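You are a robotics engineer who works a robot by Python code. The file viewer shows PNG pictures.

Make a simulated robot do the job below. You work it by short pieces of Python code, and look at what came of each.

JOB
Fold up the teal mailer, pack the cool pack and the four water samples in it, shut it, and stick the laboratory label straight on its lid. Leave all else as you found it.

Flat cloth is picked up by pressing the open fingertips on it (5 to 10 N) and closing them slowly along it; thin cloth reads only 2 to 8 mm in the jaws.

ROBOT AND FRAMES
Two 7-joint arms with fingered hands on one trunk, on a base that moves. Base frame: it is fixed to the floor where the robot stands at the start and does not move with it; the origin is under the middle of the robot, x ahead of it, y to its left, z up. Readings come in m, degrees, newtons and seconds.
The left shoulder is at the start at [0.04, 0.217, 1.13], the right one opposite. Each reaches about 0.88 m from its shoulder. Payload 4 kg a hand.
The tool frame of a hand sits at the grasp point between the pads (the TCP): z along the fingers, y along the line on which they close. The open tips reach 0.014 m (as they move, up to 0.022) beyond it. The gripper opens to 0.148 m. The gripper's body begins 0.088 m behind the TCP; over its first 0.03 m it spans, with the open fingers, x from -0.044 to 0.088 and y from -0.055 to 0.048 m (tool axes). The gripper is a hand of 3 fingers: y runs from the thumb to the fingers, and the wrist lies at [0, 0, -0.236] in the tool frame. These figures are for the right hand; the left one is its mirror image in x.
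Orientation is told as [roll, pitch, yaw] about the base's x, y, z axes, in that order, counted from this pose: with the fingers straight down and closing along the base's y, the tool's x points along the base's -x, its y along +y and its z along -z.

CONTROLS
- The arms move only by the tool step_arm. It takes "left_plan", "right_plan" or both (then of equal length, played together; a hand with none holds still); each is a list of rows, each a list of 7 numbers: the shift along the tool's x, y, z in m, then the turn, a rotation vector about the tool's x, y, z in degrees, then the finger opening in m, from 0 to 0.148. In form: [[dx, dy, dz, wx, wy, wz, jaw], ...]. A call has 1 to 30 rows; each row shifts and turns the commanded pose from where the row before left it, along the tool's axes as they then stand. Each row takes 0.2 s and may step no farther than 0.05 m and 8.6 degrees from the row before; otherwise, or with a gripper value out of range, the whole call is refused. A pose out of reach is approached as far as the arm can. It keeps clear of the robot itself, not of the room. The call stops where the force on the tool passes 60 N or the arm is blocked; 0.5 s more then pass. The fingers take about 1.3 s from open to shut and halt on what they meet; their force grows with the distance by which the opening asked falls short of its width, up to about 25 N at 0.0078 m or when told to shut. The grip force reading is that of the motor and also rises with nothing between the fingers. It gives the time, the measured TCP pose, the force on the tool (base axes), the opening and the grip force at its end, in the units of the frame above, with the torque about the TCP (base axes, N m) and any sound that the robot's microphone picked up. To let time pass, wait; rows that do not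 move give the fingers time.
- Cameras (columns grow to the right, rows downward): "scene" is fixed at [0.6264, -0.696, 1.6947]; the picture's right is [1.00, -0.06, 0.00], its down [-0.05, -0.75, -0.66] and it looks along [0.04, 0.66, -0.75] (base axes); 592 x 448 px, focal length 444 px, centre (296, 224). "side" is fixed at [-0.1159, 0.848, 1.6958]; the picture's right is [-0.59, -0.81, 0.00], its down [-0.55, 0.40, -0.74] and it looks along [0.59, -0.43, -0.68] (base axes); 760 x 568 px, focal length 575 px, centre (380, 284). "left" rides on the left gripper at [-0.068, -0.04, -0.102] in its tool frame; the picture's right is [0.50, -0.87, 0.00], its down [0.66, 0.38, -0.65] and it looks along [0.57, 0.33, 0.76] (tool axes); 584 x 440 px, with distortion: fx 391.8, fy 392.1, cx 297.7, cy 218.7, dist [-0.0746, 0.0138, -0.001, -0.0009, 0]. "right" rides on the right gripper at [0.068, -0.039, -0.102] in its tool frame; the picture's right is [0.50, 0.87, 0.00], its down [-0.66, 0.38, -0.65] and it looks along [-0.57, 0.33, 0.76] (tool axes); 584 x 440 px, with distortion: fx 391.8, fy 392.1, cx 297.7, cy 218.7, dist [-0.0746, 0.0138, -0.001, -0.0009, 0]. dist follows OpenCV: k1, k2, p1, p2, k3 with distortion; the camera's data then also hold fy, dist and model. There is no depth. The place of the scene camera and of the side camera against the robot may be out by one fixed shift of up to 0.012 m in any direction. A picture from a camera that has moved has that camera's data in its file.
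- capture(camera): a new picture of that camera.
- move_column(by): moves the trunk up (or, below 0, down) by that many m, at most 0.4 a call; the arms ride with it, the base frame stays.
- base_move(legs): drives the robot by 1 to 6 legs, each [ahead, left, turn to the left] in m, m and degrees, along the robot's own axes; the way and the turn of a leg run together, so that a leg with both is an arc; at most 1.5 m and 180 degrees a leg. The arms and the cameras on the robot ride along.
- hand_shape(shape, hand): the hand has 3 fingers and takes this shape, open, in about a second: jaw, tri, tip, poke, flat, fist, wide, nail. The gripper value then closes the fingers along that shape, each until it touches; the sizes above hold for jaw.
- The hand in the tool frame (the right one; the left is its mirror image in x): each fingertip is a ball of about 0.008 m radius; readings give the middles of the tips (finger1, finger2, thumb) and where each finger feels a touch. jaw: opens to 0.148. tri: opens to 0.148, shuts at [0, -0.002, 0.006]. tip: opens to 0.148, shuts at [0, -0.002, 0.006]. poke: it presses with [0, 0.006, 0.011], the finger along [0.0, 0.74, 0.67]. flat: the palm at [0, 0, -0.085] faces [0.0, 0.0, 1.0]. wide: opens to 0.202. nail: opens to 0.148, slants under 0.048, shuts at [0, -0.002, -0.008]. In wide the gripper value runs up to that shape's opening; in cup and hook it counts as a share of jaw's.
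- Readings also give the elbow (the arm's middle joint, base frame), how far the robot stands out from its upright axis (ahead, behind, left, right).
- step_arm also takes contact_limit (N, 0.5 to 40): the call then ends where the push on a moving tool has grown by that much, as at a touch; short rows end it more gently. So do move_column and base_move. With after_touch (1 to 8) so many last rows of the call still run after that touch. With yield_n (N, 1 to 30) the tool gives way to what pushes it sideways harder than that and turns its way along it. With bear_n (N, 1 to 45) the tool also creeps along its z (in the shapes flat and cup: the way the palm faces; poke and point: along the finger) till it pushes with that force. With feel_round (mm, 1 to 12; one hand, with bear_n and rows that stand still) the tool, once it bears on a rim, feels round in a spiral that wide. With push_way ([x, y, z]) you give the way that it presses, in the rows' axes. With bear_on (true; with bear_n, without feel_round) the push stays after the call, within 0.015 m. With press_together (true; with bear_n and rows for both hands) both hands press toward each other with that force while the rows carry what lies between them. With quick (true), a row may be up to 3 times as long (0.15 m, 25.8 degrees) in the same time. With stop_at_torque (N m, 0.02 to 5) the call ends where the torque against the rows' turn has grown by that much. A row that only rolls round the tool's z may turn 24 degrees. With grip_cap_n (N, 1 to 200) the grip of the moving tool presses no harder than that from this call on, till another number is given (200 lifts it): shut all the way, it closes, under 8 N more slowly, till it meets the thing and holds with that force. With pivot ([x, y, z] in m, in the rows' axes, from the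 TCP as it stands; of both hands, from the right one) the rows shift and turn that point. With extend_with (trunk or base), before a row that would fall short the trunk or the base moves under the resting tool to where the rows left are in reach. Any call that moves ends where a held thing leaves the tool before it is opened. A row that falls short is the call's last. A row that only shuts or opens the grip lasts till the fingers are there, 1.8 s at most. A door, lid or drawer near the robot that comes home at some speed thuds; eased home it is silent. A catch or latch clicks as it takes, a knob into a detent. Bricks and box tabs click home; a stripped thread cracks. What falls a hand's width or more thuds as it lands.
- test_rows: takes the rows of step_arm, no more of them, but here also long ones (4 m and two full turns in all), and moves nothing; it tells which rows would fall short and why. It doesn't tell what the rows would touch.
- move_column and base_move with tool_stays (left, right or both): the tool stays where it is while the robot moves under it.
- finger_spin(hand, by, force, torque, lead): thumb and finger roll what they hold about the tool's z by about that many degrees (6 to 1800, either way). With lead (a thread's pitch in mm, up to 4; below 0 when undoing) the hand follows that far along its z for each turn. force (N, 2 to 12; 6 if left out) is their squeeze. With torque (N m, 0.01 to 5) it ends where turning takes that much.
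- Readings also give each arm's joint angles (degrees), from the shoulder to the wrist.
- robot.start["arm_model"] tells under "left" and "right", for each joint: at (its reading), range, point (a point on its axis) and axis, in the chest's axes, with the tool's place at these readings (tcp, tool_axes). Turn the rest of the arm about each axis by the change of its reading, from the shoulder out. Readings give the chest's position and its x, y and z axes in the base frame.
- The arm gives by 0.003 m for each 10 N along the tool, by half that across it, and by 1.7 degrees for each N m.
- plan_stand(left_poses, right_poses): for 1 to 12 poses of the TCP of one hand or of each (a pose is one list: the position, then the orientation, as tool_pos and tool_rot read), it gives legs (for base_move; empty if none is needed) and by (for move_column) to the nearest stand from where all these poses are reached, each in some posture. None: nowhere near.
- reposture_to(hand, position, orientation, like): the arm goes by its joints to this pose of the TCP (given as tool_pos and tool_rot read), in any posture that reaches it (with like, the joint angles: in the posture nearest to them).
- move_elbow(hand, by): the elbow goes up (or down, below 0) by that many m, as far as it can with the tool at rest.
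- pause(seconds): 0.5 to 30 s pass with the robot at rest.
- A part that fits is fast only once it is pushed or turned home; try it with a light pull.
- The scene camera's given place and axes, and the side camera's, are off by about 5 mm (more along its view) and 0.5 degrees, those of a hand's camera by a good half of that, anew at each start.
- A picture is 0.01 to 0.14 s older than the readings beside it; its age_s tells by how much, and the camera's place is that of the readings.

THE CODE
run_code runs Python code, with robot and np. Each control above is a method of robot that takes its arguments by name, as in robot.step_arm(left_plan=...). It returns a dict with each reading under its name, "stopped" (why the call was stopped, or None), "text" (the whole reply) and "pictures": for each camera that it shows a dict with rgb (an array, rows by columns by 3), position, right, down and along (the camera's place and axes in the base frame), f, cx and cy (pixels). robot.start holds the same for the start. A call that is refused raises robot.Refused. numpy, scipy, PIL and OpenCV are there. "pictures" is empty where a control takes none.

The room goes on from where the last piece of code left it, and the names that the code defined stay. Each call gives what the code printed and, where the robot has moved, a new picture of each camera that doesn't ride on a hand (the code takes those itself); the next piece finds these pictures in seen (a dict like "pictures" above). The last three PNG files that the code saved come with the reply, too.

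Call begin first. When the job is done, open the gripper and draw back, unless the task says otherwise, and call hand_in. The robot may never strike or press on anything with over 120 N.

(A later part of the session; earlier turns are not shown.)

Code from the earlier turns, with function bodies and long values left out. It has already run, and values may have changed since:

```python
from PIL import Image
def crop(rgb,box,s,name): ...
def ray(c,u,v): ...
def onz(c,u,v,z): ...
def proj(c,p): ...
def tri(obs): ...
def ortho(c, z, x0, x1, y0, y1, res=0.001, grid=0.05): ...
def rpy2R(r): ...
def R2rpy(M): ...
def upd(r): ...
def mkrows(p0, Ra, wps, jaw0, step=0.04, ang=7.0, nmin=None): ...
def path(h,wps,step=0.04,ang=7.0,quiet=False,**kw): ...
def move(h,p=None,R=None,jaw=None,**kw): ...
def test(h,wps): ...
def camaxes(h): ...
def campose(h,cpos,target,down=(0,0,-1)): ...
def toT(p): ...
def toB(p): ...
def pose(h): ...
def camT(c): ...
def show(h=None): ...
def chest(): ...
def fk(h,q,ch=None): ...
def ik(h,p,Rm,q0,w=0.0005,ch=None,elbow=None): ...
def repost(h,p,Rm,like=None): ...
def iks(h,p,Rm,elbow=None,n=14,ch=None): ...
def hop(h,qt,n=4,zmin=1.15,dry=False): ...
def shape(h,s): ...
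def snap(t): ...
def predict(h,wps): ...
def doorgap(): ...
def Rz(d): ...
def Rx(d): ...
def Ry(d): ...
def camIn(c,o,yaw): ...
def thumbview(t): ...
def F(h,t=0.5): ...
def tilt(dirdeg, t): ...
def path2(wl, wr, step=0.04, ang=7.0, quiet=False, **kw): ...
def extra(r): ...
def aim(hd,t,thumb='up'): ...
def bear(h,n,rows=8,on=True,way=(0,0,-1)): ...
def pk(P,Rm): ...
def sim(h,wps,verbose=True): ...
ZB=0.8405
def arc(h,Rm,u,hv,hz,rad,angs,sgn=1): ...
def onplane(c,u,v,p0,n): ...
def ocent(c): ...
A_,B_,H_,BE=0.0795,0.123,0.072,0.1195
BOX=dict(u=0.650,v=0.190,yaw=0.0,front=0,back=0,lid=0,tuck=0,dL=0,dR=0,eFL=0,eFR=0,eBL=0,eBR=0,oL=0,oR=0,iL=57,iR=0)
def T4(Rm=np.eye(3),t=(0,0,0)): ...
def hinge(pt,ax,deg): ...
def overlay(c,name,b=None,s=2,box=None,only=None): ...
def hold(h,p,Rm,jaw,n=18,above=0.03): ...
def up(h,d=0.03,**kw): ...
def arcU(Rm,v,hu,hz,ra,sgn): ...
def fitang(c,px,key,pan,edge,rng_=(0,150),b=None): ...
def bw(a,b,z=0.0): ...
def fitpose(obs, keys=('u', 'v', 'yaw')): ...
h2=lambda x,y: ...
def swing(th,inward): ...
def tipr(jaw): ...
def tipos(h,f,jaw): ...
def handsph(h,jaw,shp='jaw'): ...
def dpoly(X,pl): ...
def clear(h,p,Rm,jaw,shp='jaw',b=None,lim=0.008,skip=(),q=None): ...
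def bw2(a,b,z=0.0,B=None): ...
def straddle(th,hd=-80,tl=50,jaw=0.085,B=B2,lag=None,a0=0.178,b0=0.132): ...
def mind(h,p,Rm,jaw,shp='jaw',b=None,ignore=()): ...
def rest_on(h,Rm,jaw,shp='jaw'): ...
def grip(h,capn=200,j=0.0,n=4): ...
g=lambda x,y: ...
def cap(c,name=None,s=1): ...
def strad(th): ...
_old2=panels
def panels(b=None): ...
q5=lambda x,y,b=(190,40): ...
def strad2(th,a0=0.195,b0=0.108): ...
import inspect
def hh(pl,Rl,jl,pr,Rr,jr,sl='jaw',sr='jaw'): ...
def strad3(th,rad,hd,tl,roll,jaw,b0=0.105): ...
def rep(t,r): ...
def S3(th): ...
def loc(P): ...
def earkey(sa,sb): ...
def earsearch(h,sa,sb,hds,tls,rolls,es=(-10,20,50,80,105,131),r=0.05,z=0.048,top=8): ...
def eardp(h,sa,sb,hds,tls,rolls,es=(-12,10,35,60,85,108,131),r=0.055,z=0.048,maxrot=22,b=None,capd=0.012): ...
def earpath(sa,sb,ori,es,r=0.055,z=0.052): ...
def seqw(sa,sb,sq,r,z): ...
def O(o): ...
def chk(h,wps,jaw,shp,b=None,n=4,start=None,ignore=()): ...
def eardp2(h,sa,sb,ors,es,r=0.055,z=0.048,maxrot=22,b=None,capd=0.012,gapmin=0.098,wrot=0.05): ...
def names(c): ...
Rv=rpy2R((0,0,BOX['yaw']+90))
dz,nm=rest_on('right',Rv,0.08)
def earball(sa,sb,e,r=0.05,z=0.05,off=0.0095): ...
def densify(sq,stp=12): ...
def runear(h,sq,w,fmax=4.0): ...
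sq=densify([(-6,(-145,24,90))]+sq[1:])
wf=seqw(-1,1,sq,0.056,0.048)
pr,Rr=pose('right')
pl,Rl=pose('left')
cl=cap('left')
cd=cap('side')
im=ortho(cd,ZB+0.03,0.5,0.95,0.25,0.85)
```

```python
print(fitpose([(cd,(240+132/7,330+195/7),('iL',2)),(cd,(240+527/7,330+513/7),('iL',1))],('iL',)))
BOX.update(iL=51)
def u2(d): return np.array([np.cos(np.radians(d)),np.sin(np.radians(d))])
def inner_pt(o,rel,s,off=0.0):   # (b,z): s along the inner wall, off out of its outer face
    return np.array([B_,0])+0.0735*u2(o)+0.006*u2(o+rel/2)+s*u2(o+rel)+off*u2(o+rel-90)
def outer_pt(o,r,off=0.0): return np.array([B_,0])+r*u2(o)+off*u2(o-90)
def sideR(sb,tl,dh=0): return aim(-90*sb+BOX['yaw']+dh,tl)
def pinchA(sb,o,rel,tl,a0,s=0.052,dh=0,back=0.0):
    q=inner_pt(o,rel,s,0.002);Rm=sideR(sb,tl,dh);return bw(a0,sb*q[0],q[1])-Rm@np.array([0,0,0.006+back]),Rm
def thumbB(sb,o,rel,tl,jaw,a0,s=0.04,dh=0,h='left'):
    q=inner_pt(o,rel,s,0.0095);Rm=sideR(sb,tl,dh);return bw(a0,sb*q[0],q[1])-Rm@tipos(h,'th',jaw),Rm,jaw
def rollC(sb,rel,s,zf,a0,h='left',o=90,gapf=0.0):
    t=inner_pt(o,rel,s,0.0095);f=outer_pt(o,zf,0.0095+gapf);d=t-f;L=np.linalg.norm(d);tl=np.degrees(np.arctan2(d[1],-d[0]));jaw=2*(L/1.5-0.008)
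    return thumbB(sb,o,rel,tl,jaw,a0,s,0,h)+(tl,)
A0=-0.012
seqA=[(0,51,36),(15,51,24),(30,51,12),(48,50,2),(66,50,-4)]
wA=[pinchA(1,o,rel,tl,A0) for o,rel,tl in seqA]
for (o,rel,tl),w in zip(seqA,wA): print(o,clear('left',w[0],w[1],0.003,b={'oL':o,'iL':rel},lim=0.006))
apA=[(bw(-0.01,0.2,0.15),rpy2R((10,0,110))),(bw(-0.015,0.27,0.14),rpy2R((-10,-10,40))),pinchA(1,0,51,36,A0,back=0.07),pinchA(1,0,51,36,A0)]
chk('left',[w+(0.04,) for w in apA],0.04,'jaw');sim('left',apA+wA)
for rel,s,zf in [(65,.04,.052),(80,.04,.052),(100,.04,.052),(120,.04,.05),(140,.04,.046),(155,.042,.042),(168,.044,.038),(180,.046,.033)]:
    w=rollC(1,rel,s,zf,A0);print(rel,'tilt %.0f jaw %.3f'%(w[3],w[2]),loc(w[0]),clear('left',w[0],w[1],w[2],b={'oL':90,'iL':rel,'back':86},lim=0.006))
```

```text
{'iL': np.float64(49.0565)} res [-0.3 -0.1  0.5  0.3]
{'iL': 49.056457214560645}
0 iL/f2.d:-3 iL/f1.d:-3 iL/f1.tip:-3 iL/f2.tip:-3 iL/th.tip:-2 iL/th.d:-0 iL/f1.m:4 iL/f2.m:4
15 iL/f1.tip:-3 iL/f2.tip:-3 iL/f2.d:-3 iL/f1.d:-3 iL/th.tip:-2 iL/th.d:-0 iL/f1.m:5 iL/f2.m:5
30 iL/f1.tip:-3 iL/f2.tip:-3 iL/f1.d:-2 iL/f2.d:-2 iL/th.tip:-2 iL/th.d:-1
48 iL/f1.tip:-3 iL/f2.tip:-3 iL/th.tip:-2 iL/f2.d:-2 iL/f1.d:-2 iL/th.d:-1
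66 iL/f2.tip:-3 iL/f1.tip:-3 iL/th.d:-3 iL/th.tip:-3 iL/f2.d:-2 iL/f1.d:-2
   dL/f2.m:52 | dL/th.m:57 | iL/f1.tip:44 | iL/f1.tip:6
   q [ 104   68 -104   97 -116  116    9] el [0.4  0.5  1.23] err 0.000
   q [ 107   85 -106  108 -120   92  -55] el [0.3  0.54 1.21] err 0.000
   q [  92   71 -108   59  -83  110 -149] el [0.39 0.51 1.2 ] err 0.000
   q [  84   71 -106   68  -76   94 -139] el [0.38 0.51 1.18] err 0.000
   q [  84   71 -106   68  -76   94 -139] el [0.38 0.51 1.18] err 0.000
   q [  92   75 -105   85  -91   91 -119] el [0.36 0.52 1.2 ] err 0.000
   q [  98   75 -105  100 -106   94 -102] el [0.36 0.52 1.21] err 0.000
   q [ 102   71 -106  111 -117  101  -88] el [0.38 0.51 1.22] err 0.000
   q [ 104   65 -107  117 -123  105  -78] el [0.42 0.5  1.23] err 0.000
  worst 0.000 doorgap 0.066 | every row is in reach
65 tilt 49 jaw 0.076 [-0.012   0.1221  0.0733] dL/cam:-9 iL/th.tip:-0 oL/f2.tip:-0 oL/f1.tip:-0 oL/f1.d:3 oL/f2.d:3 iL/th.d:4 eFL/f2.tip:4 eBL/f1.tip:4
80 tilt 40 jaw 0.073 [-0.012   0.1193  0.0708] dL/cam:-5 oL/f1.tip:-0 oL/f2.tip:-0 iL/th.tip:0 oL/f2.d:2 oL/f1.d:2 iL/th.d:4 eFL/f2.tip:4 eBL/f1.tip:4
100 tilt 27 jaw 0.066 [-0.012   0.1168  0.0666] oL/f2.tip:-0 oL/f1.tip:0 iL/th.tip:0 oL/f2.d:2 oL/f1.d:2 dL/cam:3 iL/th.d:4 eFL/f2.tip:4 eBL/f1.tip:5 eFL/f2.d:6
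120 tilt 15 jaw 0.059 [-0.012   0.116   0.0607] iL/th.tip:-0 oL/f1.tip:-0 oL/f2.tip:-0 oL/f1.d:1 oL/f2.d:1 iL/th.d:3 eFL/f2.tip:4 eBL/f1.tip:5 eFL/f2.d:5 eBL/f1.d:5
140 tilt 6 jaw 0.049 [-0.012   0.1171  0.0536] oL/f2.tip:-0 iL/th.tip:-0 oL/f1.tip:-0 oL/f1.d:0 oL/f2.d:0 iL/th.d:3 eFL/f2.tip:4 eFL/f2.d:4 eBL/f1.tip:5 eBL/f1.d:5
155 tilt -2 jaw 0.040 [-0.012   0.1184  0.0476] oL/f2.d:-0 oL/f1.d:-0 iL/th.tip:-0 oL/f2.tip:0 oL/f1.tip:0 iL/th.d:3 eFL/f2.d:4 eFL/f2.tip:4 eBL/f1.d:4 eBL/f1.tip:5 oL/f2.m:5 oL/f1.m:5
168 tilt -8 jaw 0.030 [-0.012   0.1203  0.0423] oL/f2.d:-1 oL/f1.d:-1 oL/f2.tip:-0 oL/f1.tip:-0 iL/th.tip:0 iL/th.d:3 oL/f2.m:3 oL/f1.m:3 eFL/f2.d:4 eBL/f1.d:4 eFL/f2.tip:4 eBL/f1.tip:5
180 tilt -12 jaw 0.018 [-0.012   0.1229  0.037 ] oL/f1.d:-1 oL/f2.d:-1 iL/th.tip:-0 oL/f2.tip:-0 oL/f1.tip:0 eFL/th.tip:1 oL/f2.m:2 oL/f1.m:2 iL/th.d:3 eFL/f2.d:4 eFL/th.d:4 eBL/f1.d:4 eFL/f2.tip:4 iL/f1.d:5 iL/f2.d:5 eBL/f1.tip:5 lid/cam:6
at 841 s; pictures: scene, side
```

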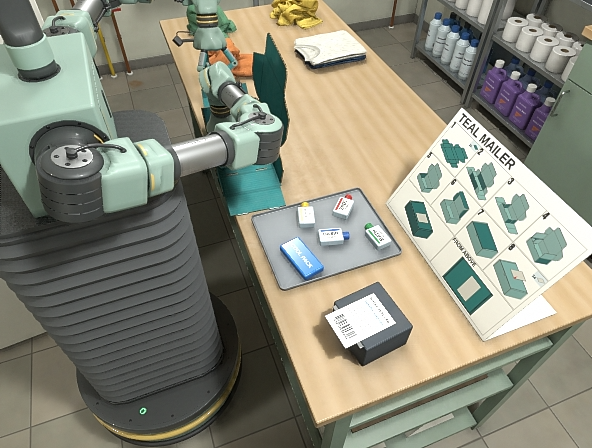

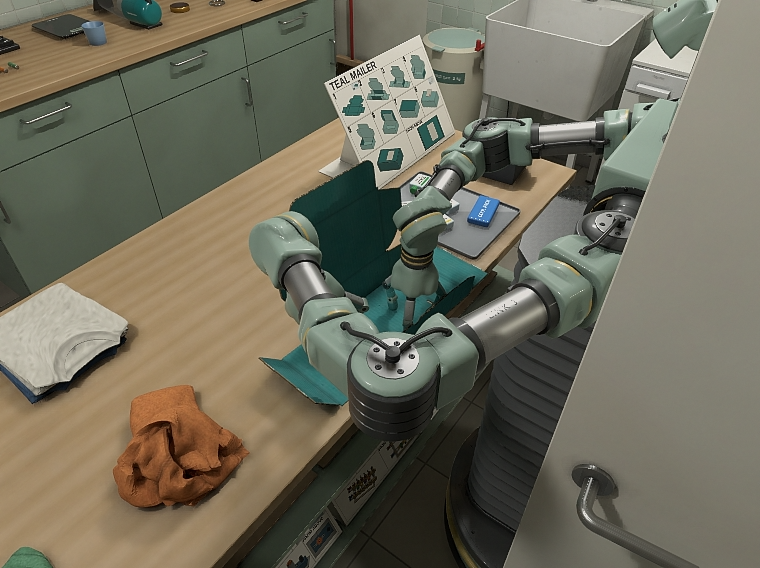

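```python
BOX.update(iL=49.5)
up('right',0.026)
hold('right',bw(-0.015,-0.045,dz),Rv,0.08,n=30,above=0.010)
A0=-0.015
pre=pinchA(1,0,49.5,36,A0,back=0.07)
apA=[(bw(-0.01,0.19,0.15),O((-130,15,0))@Rz(-0)@np.eye(3))]
def tiltyaw(hd,t,yaw): return tilt(hd+BOX['yaw'],t)@rpy2R((0,0,yaw))
apA=[(bw(-0.012,0.185,0.15),tiltyaw(-120,15,130)),(bw(-0.012,0.20,0.15),tiltyaw(-120,18,60)),(bw(-0.012,0.24,0.14),tiltyaw(-110,26,10)),pre]
chk('left',[w+(0.04,) for w in apA],0.04,'jaw');sim('left',apA+[pinchA(1,0,49.5,36,A0)])
```

```text
STOPPED stopped in row 3 (right hand): the held thing left the tool; the commanded pose is now the measured one
STOPPED stopped in row 8 (right hand): the force on the tool changed by as much as was asked; the commanded pose now lies on the row's line, as far along as the tool got
R p [0.5923 0.1417 0.8575] r [ 0.4 -0.1 84.1] F [-0.  -2.6 31.6] w 0.08 g 0.0 el [ 0.58 -0.14  1.12] q [  78  -14  -94   78 -134  104   67]
   touch [[0.0449, 0.0238, 0.0147], [-0.0434, 0.0222, 0.0149], [0.0017, -0.0521, 0.0136]]
   dL/f2.m:52 | dL/th.m:35 | dL/th.m:42 | iL/f1.tip:43
   q [  99   70  -97   95 -110  115   28] el [0.39 0.51 1.21] err 0.000
   q [ 102   70 -102   90 -107  116  -48] el [0.39 0.51 1.22] err 0.000
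   q [ 101   70 -106   75 -100  117 -114] el [0.39 0.51 1.21] err 0.000
   q [  90   72 -103   60  -86  112 -148] el [0.38 0.52 1.19] err 0.000
   q [  82   73 -102   69  -79   96 -138] el [0.38 0.52 1.17] err 0.000
  worst 0.000 doorgap 0.102 | every row is in reach
at 846 s; pictures: scene, side
```

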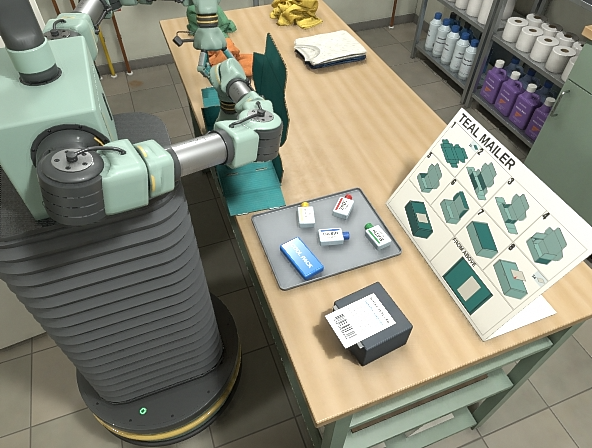

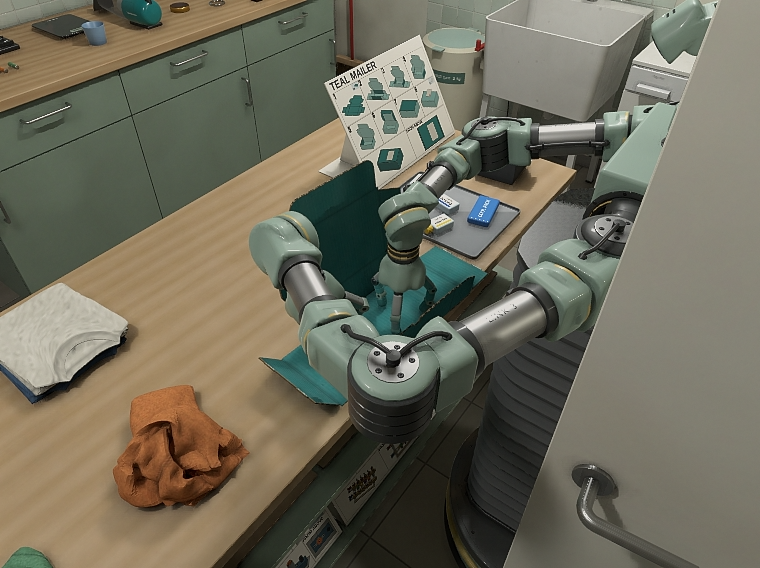

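```python
path('left',apA,step=0.02,quiet=True);print(doorgap())
print(clear('left',*pose('left'),0.148,lim=0.02))
shape('left','jaw');move('left',None,None,0.04,quiet=True);upd(robot.pause(seconds=0.8));show('left')
cl=cap('left');overlay(cl,'a.png',s=2);cs=cap('scene');overlay(cs,'b.png',s=4,box=(160,0,370,240))
```

```text
0.106

L p [0.6276 0.4664 0.9443] r [-35.6   0.1  -5.7] F [ 0.3 -0.3 -0.3] w 0.0406 g 0.0 el [0.38 0.52 1.19] q [  88   73  -99   62  -88  112 -147]
at 859 s; pictures: scene, side, a.png, b.png
```

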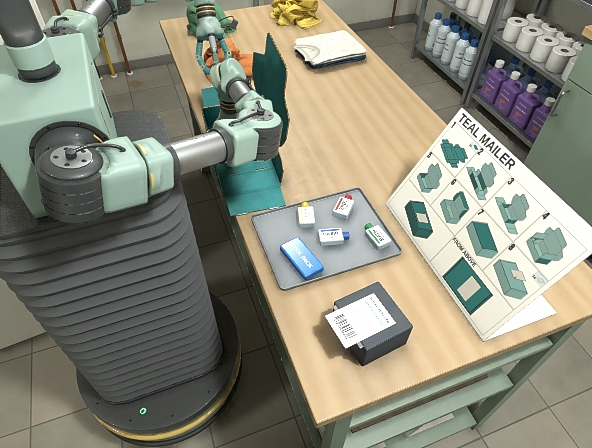

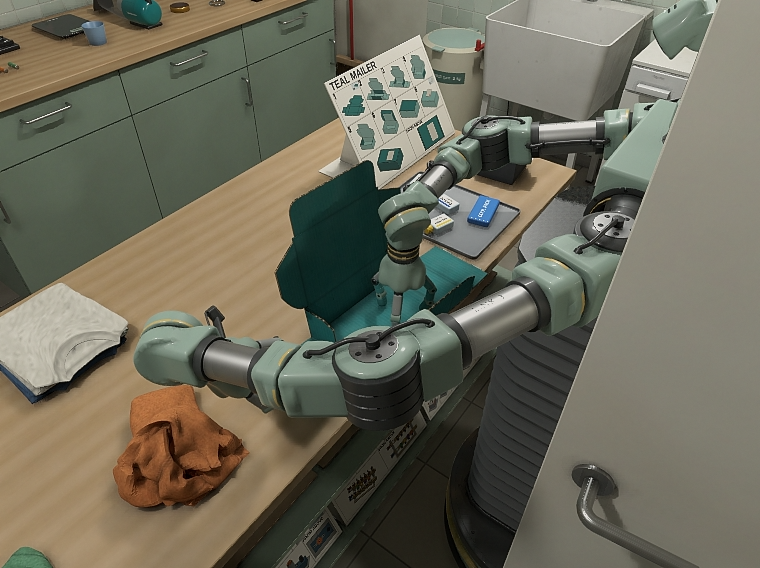

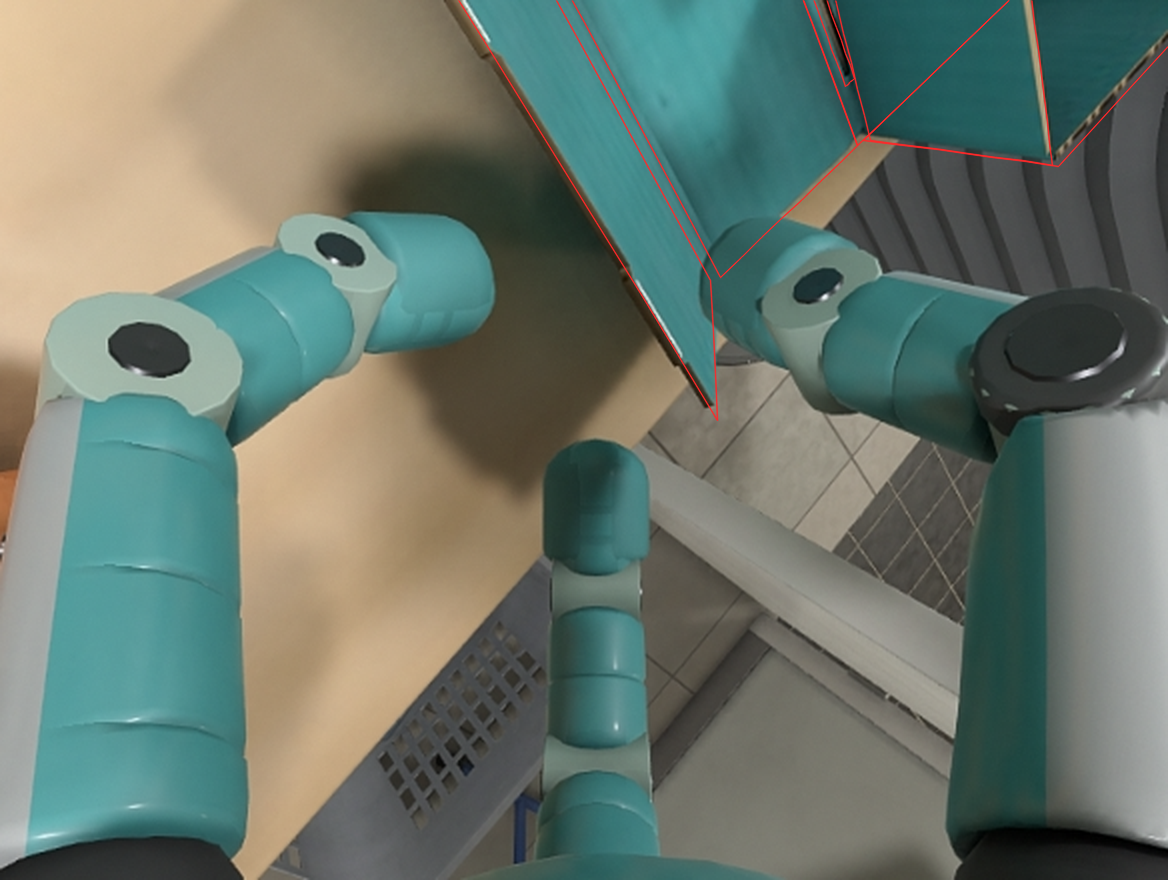

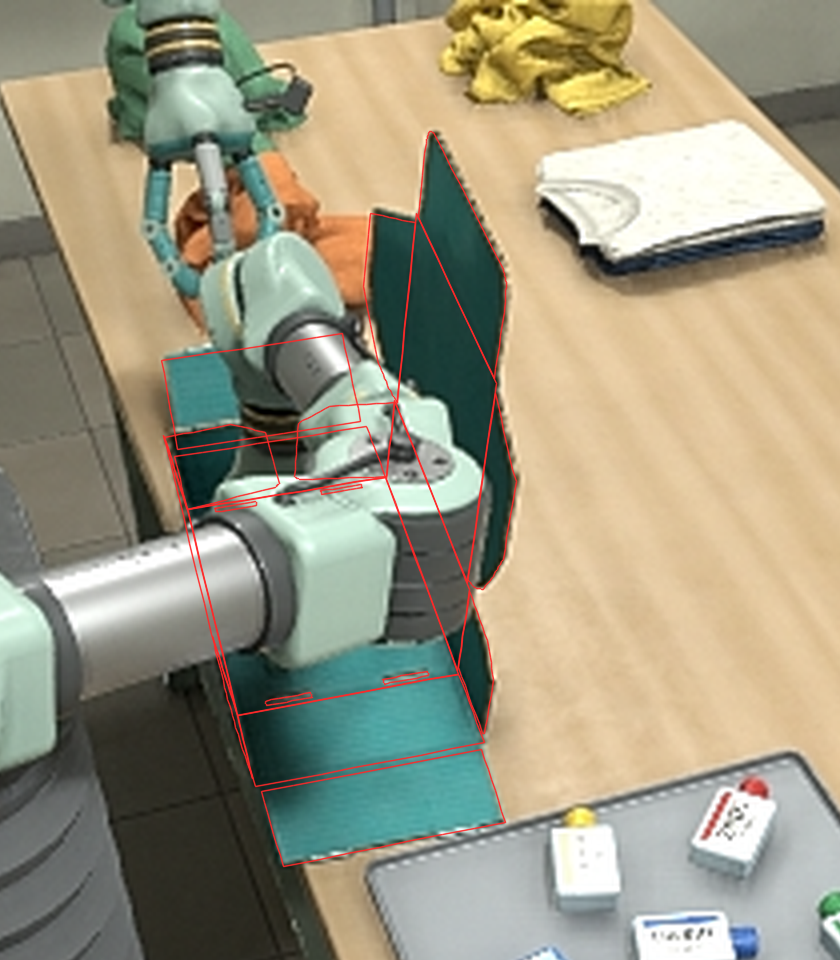

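```python
BOX.update(u=0.6133,v=0.185)
w=pinchA(1,0,49.5,36,A0);wo=pinchA(1,0,49.5,36,A0,back=0.03)
r=path('left',[(wo[0]+0.003*wo[1][:,1],wo[1]),(w[0]+0.002*w[1][:,1],w[1])],step=0.006,contact_limit=3);rep(0,r)
if not r['stopped']:
    move('left',w[0],w[1],0.02,quiet=True);grip('left',10,0.0,3)
    seqA=[(8,50,30),(17,50,23),(28,50,14),(40,50,6),(53,50,0),(66,50,-4)]
    for o,rel,tl in seqA:
        r=path('left',[pinchA(1,o,rel,tl,A0)],step=0.006,ang=5,quiet=True);rep(o,r)
        if r['stopped'] or np.linalg.norm(r['left_contact_force'])>9: break
    print(doorgap())
    cs=cap('scene');cd=cap('side');cl=cap('left');b_={'oL':o,'iL':50};overlay(cl,'a.png',b=b_,s=1.5);overlay(cs,'b.png',b=b_,s=5,box=(180,10,320,150))
```

```text
L p [0.623  0.4254 0.8895] r [-36.3   0.1  -6.3] F [-0.2  0.2 -0.6] w 0.0406 g 0.2 el [0.37 0.52 1.17] q [  78   73  -97   70  -80   97 -138]
0 None [-0.2  0.2 -0.6] [-0.2 -3.  29.5] None [[0.0444, 0.0233, 0.0152], [-0.0442, 0.0232, 0.0153], [-0.0002, -0.0514, 0.0146]]
  grip left 0.0126 10.5 [[-0.004, 0.0012, 0.0016], [0.0035, 0.0014, 0.0018], [0.0002, -0.0056, 0.0046]] 
8 None [ 1.7 -2.5 -1. ] [-0.4 -2.6 29.2] [[-0.0042, 0.0008, 0.0024], [0.0031, 0.0009, 0.0029], [0.0005, -0.0051, 0.0049]] [[0.0437, 0.023, 0.0157], [-0.0441, 0.0225, 0.0155], [0.0008, -0.0519, 0.014]]
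17 None [ 1.8 -2.5 -1.8] [-0.5 -2.7 30.3] [[-0.0043, 0.0007, 0.0026], [0.0028, 0.0012, 0.003], [-0.0007, -0.0049, 0.0039]] [[0.0439, 0.0231, 0.0147], [-0.0435, 0.0224, 0.0147], [0.001, -0.0518, 0.0139]]
28 None [ 1.5 -1.2 -3.4] [-1.1 -2.7 29.8] [[-0.0032, 0.0006, 0.003], [0.0036, 0.001, 0.0026], [0.0003, -0.0059, 0.0037]] [[0.0433, 0.0226, 0.0151], [-0.0426, 0.0229, 0.0149], [0.0015, -0.0515, 0.0144]]
40 None [-1.4 -0.2 -2.8] [ 0.3 -2.1 30. ] [[-0.0032, 0.0014, 0.0033], [0.0035, 0.0008, 0.0033], [0.0003, -0.0045, 0.0053]] [[0.0434, 0.0228, 0.0149], [-0.0438, 0.023, 0.0152], [-0.0005, -0.0516, 0.0139]]
53 None [ 1.1  1.1 -1.3] [-0.  -3.6 31.3] [None, None, [-0.0001, -0.0064, 0.0026]] [[0.044, 0.0234, 0.0161], [-0.0431, 0.0241, 0.0142], [0.0017, -0.052, 0.0151]]
66 None [-1.7  2.  -0.3] [ 1.1 -2.4 30. ] [[-0.003, 0.0026, 0.0073], [0.0031, 0.0014, 0.0085], [0.0003, -0.007, 0.0026]] [[0.043, 0.0228, 0.0147], [-0.0431, 0.023, 0.0151], [0.0011, -0.052, 0.0141]]
0.125
at 872 s; pictures: scene, side, a.png, b.png
```

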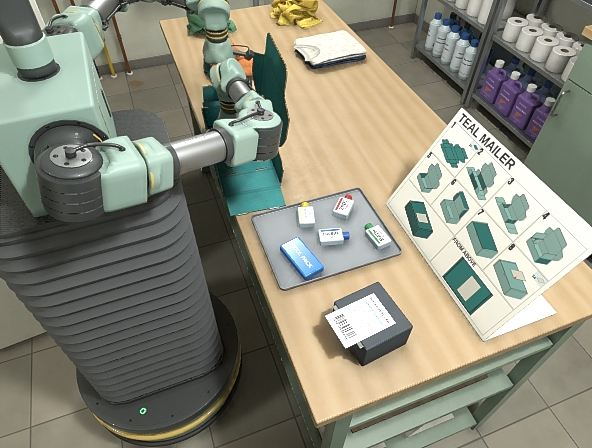

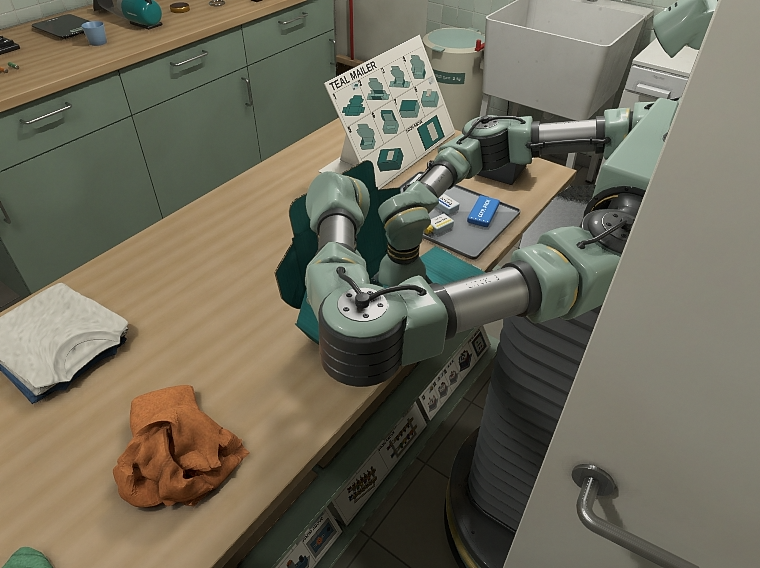

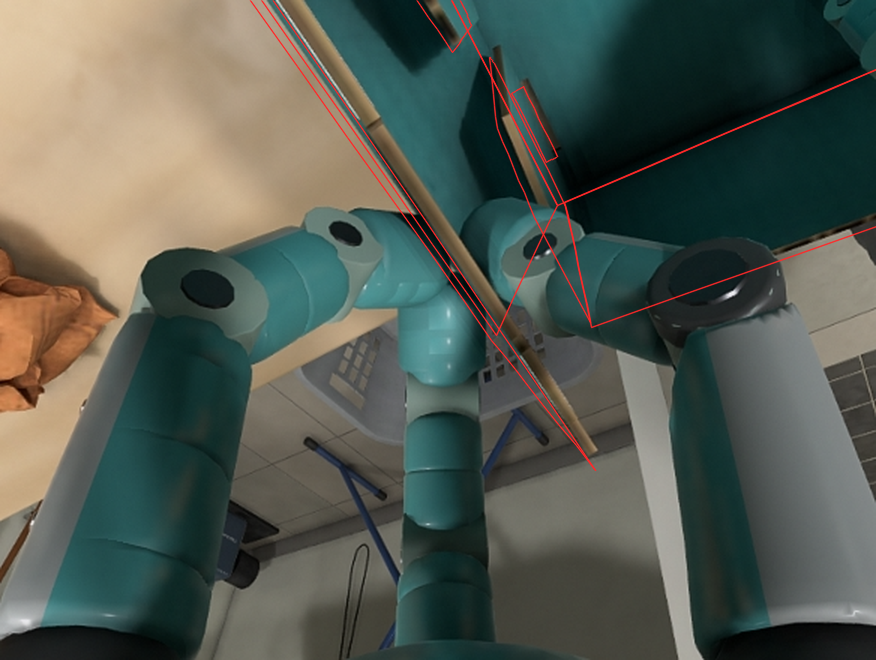

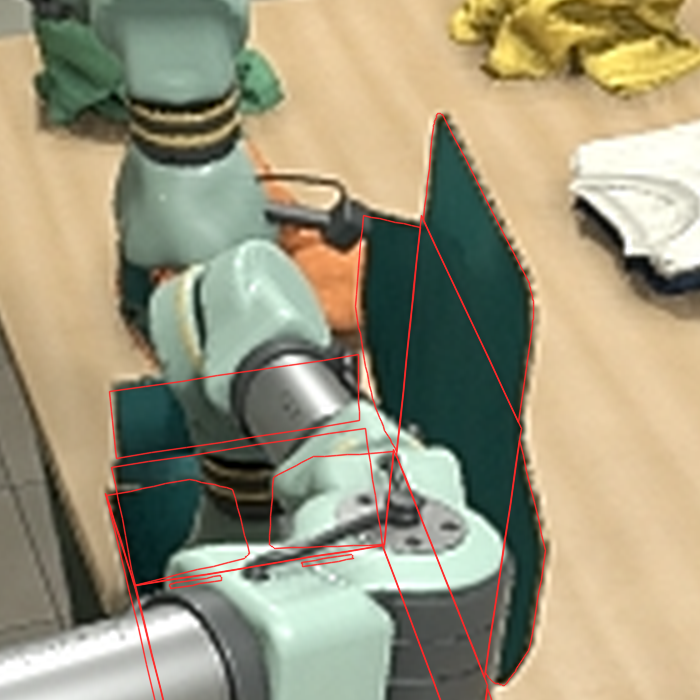

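```python
for o,rel,tl in [(54,50,0),(42,50,4)]:
    r=path('left',[pinchA(1,o,rel,tl,A0)],step=0.008,ang=5,quiet=True);rep(o,r)
move('left',None,None,0.04,quiet=True);upd(robot.pause(seconds=0.6))
w=pinchA(1,42,50,4,A0,back=0.055);path('left',[w],step=0.012)
cl=cap('left');cs=cap('scene');cd=cap('side');b_={'oL':40,'iL':50};overlay(cl,'a.png',b=b_,s=1.5);overlay(cs,'b.png',b=b_,s=5,box=(180,10,320,150))
A0=-0.018
seqB=[(30,42,52,-10),(40,50,52,-8),(52,56,52,-6),(65,60,51,-4),(78,63,50,-2),(90,65,49,0)]
wB=[thumbB(1,o,rel,tl,0.076,A0,0.04,dh) for o,rel,tl,dh in seqB]
for (o,rel,tl,dh),w in zip(seqB,wB): print(o,loc(w[0]),clear('left',w[0],w[1],w[2],b={'oL':max(o,40),'iL':max(rel,50)},lim=0.012))
apB=[(bw(-0.015,0.25,0.17),sideR(1,25,-15),0.076),(wB[0][0]+[0,0.015,0.07],wB[0][1],0.076),wB[0]]
chk('left',apB,0.04,'jaw',b=b_);sim('left',apB+wB)
```

```text
54 None [-0.5  0.6 -0.8] [-0.8 -3.  29.7] [None, None, [-0.0006, -0.0061, 0.0035]] [[0.0431, 0.0229, 0.0149], [-0.0429, 0.0231, 0.0152], [-0.0008, -0.0527, 0.0144]]
42 None [ 1.1 -1.2 -0.7] [-0.8 -3.1 28.9] [None, None, [0.0005, -0.0056, 0.0042]] [[0.0429, 0.0227, 0.0145], [-0.0433, 0.0233, 0.0155], [-0.0001, -0.0524, 0.014]]
L p [0.6178 0.3699 1.0106] r [-3.7 -0.1 -5.9] F [ 0.2 -0.7  0.1] w 0.0406 g 0.0 el [0.37 0.52 1.22] q [ 101   74  -95  109 -119  113  -98]
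30 [-0.0123  0.2444  0.044 ] 
40 [-0.0134  0.2241  0.0601] iL/th.tip:-0 iL/th.d:1
52 [-0.0145  0.1988  0.0723] iL/th.tip:-0 iL/th.d:2
65 [-0.0157  0.1719  0.0788] iL/th.tip:-0 iL/th.d:3
78 [-0.0168  0.1453  0.0787] iL/th.tip:0 iL/th.d:4 oL/f1.tip:9 oL/f1.d:11 oL/f2.tip:12
90 [-0.018   0.1222  0.0733] iL/th.tip:-0 oL/f2.tip:0 oL/f1.tip:0 oL/f2.d:3 oL/f1.d:3 iL/th.d:4 eFL/f2.tip:4 eBL/f1.tip:5 eFL/f2.d:7 eBL/f1.d:8 dL/cam:12
   iL/th.tip:36 | iL/th.tip:41 | iL/th.tip:20
   q [  99   72  -98   75 -106  122 -148] el [0.38 0.51 1.22] err 0.000
   q [  81   66  -95   47  -90  132 -170] el [0.42 0.5  1.17] err 0.008
   q [  67   62  -85   44  -90  126 -170] el [0.43 0.48 1.13] err 0.007
   q [  67   62  -85   44  -90  126 -170] el [0.43 0.48 1.13] err 0.007
   q [  68   63  -84   48  -89  126 -167] el [0.42 0.49 1.13] err 0.000
   q [  65   67  -80   60  -83  117 -153] el [0.4  0.5  1.13] err 0.000
   q [  63   70  -77   71  -79  107 -141] el [0.38 0.51 1.14] err 0.000
   q [  62   72  -75   80  -76   98 -131] el [0.37 0.52 1.14] err 0.000
   q [  60   74  -74   87  -74   90 -122] el [0.36 0.52 1.14] err 0.000
  worst 0.008 doorgap 0.097 | left hand would fall short: row 2, 3, 4 (row 2: joint 7 at its end (1 is at the shoulder); short by 0.011 m and 5.0 degrees; another posture of the arm reaches the last pose; with extend_with the robot looks for a place from which the rows are in reach)
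at 879 s; pictures: scene, side, a.png, b.png
```

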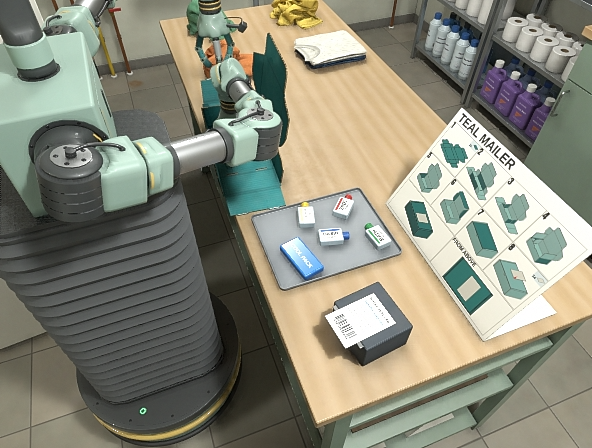

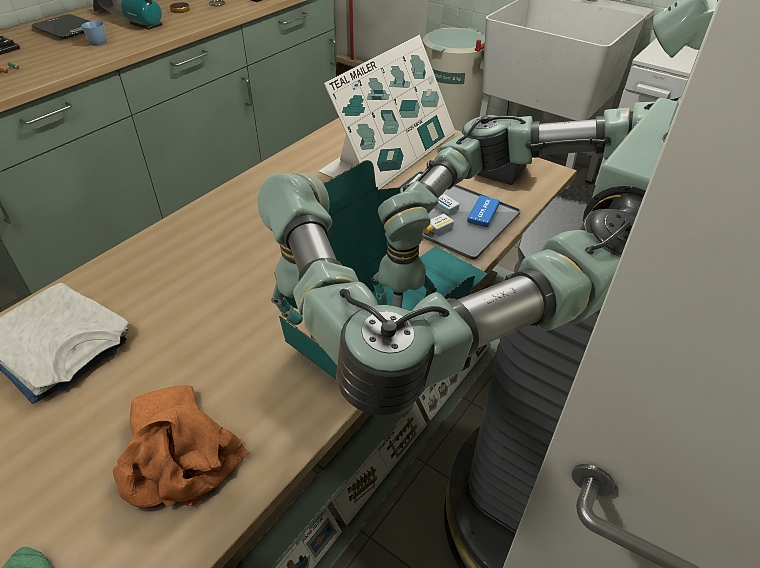

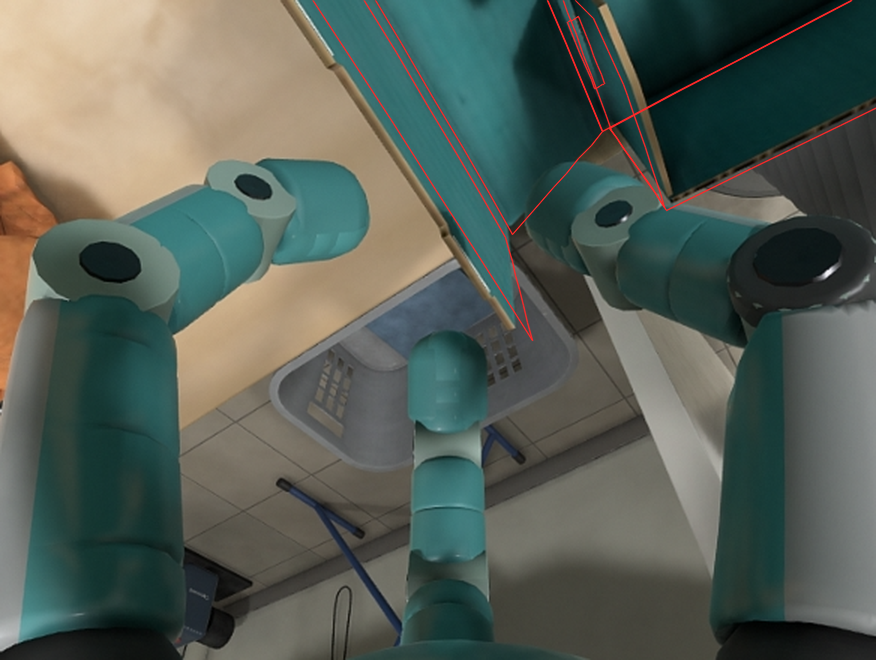

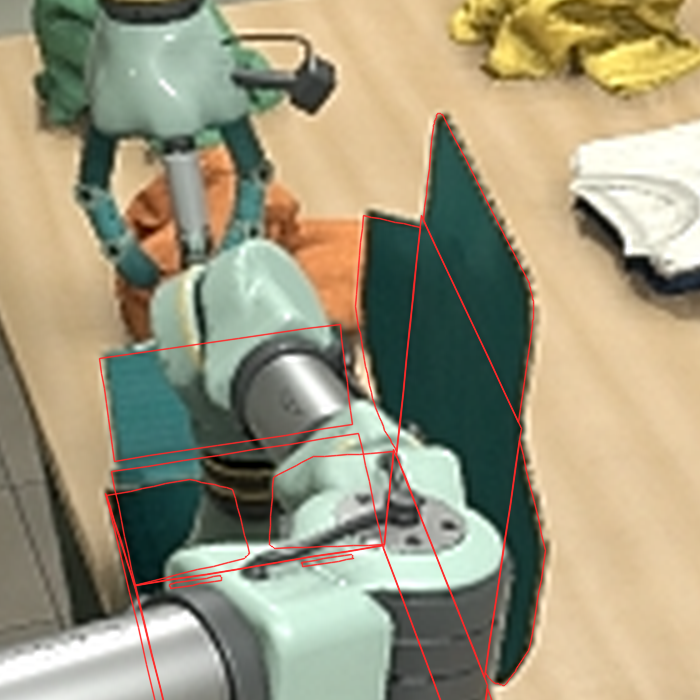

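```python
BOX.update(oL=40,iL=46,eFL=94)
seqB=[(35,40,40,0),(42,48,42,0),(53,55,45,0),(65,60,48,0),(78,63,49,0),(90,65,49,0)]
wB=[thumbB(1,o,rel,tl,0.076,A0,0.04,dh) for o,rel,tl,dh in seqB]
for (o,rel,tl,dh),w in zip(seqB,wB): print(o,loc(w[0]),clear('left',w[0],w[1],w[2],b={'oL':max(o,40),'iL':max(rel,46)},lim=0.014))
apB=[(bw(-0.015,0.24,0.17),sideR(1,25,-5),0.076),(wB[0][0]+[0,0.012,0.07],wB[0][1],0.076),wB[0]]
chk('left',apB,0.04,'jaw');sim('left',apB+wB)
seqC=[(80,.04,.052),(92,.04,.052),(104,.04,.052),(116,.04,.05),(128,.04,.048),(140,.04,.046),(150,.041,.042),(160,.043,.037),(168,.045,.033),(175,.046,.031),(180,.046,.03)]
wC=[rollC(1,rel,s,zf,A0) for rel,s,zf in seqC];print([(round(w[3]),round(w[2],3)) for w in wC])
sim('left',[wB[-1]]+[w[:3] for w in wC[::2]]);pr,Rr=pose('right');print([hh(w[0],w[1],w[2],pr,Rr,0.08) for w in wC[::2]])
```

```text
35 [-0.018   0.2453  0.0583] iL/th.d:12 iL/th.tip:12
42 [-0.018   0.2278  0.0683] iL/th.tip:-0 iL/th.d:0 iL/th.m:9
53 [-0.018   0.2017  0.0773] iL/th.tip:-0 iL/th.d:2
65 [-0.018   0.1736  0.0806] iL/th.tip:-0 iL/th.d:3
78 [-0.018   0.1459  0.0793] iL/th.tip:0 iL/th.d:4 oL/f1.tip:11 oL/f2.tip:11 oL/f1.d:13 oL/f2.d:13
90 [-0.018   0.1222  0.0733] iL/th.tip:-0 oL/f2.tip:0 oL/f1.tip:0 oL/f2.d:3 oL/f1.d:3 iL/th.d:4 eBL/f1.tip:5 eFL/f2.tip:6 eBL/f1.d:8 eFL/f2.d:8 dL/cam:12
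   iL/f1.tip:35 | iL/th.tip:34 | iL/th.d:12
   q [  97   75  -94   81 -102  116 -132] el [0.36 0.52 1.21] err 0.000
   q [  86   74  -94   65  -87  115 -145] el [0.37 0.52 1.19] err 0.000
   q [  76   72  -94   64  -80  103 -144] el [0.38 0.51 1.16] err 0.000
   q [  76   72  -94   64  -80  103 -144] el [0.38 0.51 1.16] err 0.000
   q [  76   73  -93   68  -78  102 -141] el [0.37 0.52 1.17] err 0.000
   q [  75   74  -92   73  -75  100 -137] el [0.37 0.52 1.17] err 0.000
   q [  74   74  -91   77  -71   97 -134] el [0.37 0.52 1.16] err 0.000
   q [  73   74  -91   83  -69   91 -129] el [0.36 0.52 1.16] err 0.000
   q [  72   74  -90   87  -68   86 -124] el [0.36 0.52 1.16] err 0.000
  worst 0.000 doorgap 0.099 | every row is in reach
[(40, np.float64(0.073)), (32, np.float64(0.069)), (24, np.float64(0.065)), (18, np.float64(0.061)), (12, np.float64(0.055)), (6, np.float64(0.049)), (3, np.float64(0.043)), (1, np.float64(0.036)), (-2, np.float64(0.03)), (-4, np.float64(0.023)), (-6, np.float64(0.017))]
   q [  72   74  -91   87  -68   86 -124] el [0.36 0.52 1.16] err 0.000
   q [  75   75  -91   94  -78   83 -112] el [0.36 0.52 1.17] err 0.000
   q [ 81  74 -92 105 -97  83 -94] el [0.37 0.52 1.18] err 0.000
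   q [  84   71  -95  112 -112   88  -82] el [0.39 0.51 1.18] err 0.000
   q [  85   67  -98  115 -122   93  -75] el [0.41 0.5  1.18] err 0.000
   q [  85   65 -100  117 -128   95  -72] el [0.42 0.5  1.18] err 0.000
   q [  86   64 -102  118 -133   98  -70] el [0.43 0.49 1.18] err 0.000
  worst 0.000 doorgap 0.096 | every row is in reach
[(0.066, 'th.tip', 'f2.p'), (0.057, 'th.d', 'f2.m'), (0.054, 'th.m', 'palm'), (0.048, 'th.m', 'f2.p'), (0.045, 'th.m', 'f2.m'), (0.037, 'wrist', 'wrist')]
at 879 s; pictures: scene, side
```

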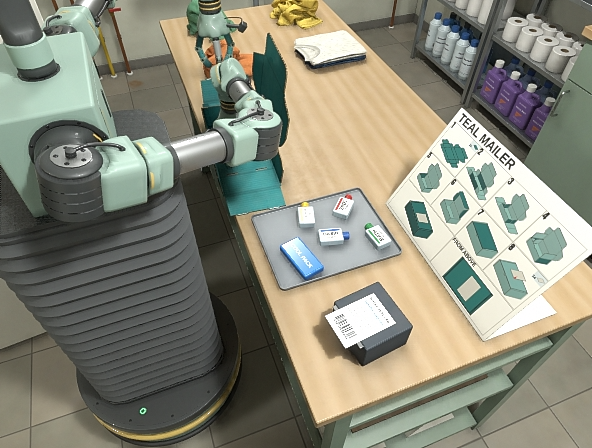

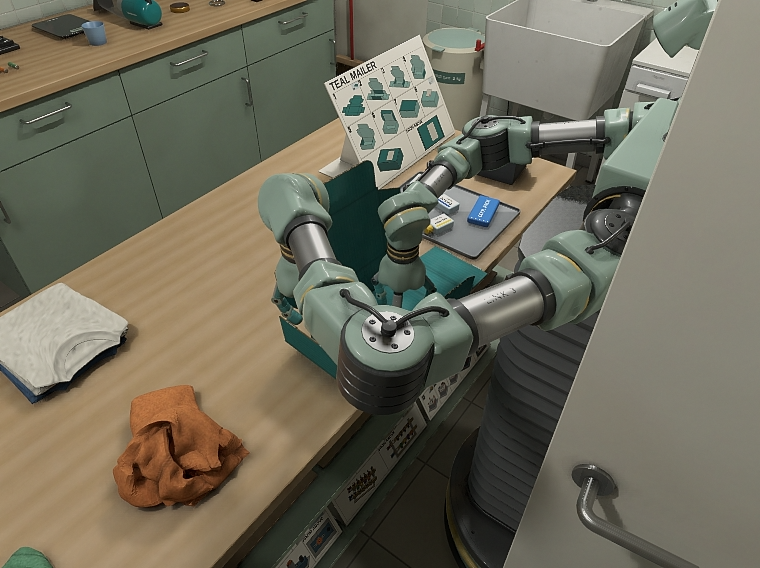

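```python
path('left',apB[:2],step=0.02,quiet=True,grip_cap_n=20);r=path('left',apB[2:],step=0.008,contact_limit=3);rep(35,r)
if not r['stopped']:
  for sB,w in list(zip(seqB,wB))[1:]:
    r=path('left',[w],step=0.006,ang=5,quiet=True);rep(sB[0],r)
    if r['stopped'] or np.linalg.norm(r['left_contact_force'])>9: break
print(doorgap())
cs=cap('scene');cd=cap('side');cl=cap('left');cr=cap('right');b_={'oL':sB[0],'iL':sB[1]};overlay(cl,'a.png',b=b_,s=1.5);overlay(cs,'b.png',b=b_,s=5,box=(180,10,320,150));overlay(cr,'c.png',b=b_,s=1.5)
```

```text
L p [0.6208 0.4313 0.8998] r [-40.    0.2  -5.7] F [-0.7  0.2 -0.9] w 0.0756 g 0.0 el [0.37 0.52 1.16] q [  76   73  -94   66  -79  102 -143]
35 None [-0.7  0.2 -0.9] [ 0.1 -2.2 30.1] None [[0.0439, 0.0232, 0.0151], [-0.0427, 0.0229, 0.0149], [0.0003, -0.0527, 0.0136]]
42 None [-0.  -0.1 -0.1] [ 0.3 -2.  28.5] [None, None, [-0.0007, -0.0503, 0.0134]] [[0.044, 0.0231, 0.0157], [-0.0441, 0.022, 0.0152], None]
53 None [ 0.1  0.8 -0.1] [ 0.3 -3.3 30. ] [None, None, [-0.0017, -0.0503, 0.0147]] [[0.0437, 0.0232, 0.0146], [-0.0422, 0.0232, 0.0154], [-0.0011, -0.052, 0.0152]]
65 None [0.5 1.3 0.3] [-0.9 -2.1 29.7] [None, None, [0.0008, -0.0502, 0.0131]] [[0.0441, 0.0227, 0.0151], [-0.0428, 0.0235, 0.0153], [0.0005, -0.0508, 0.0144]]
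78 None [0.3 0.7 0.8] [-0.7 -2.3 30.5] [None, None, [0.0006, -0.05, 0.0145]] [[0.0445, 0.0234, 0.0153], [-0.0429, 0.0233, 0.0161], [0.0009, -0.0522, 0.0134]]
90 None [0.3 2.2 0.6] [-0.4 -2.2 30.8] [[-0.0425, 0.0206, 0.0151], [0.0432, 0.0204, 0.0154], [-0.0005, -0.0438, 0.0131]] [[0.0444, 0.0229, 0.0149], [-0.044, 0.0221, 0.0151], [0.0004, -0.0524, 0.014]]
0.099
at 891 s; pictures: scene, side, a.png, b.png, c.png
```

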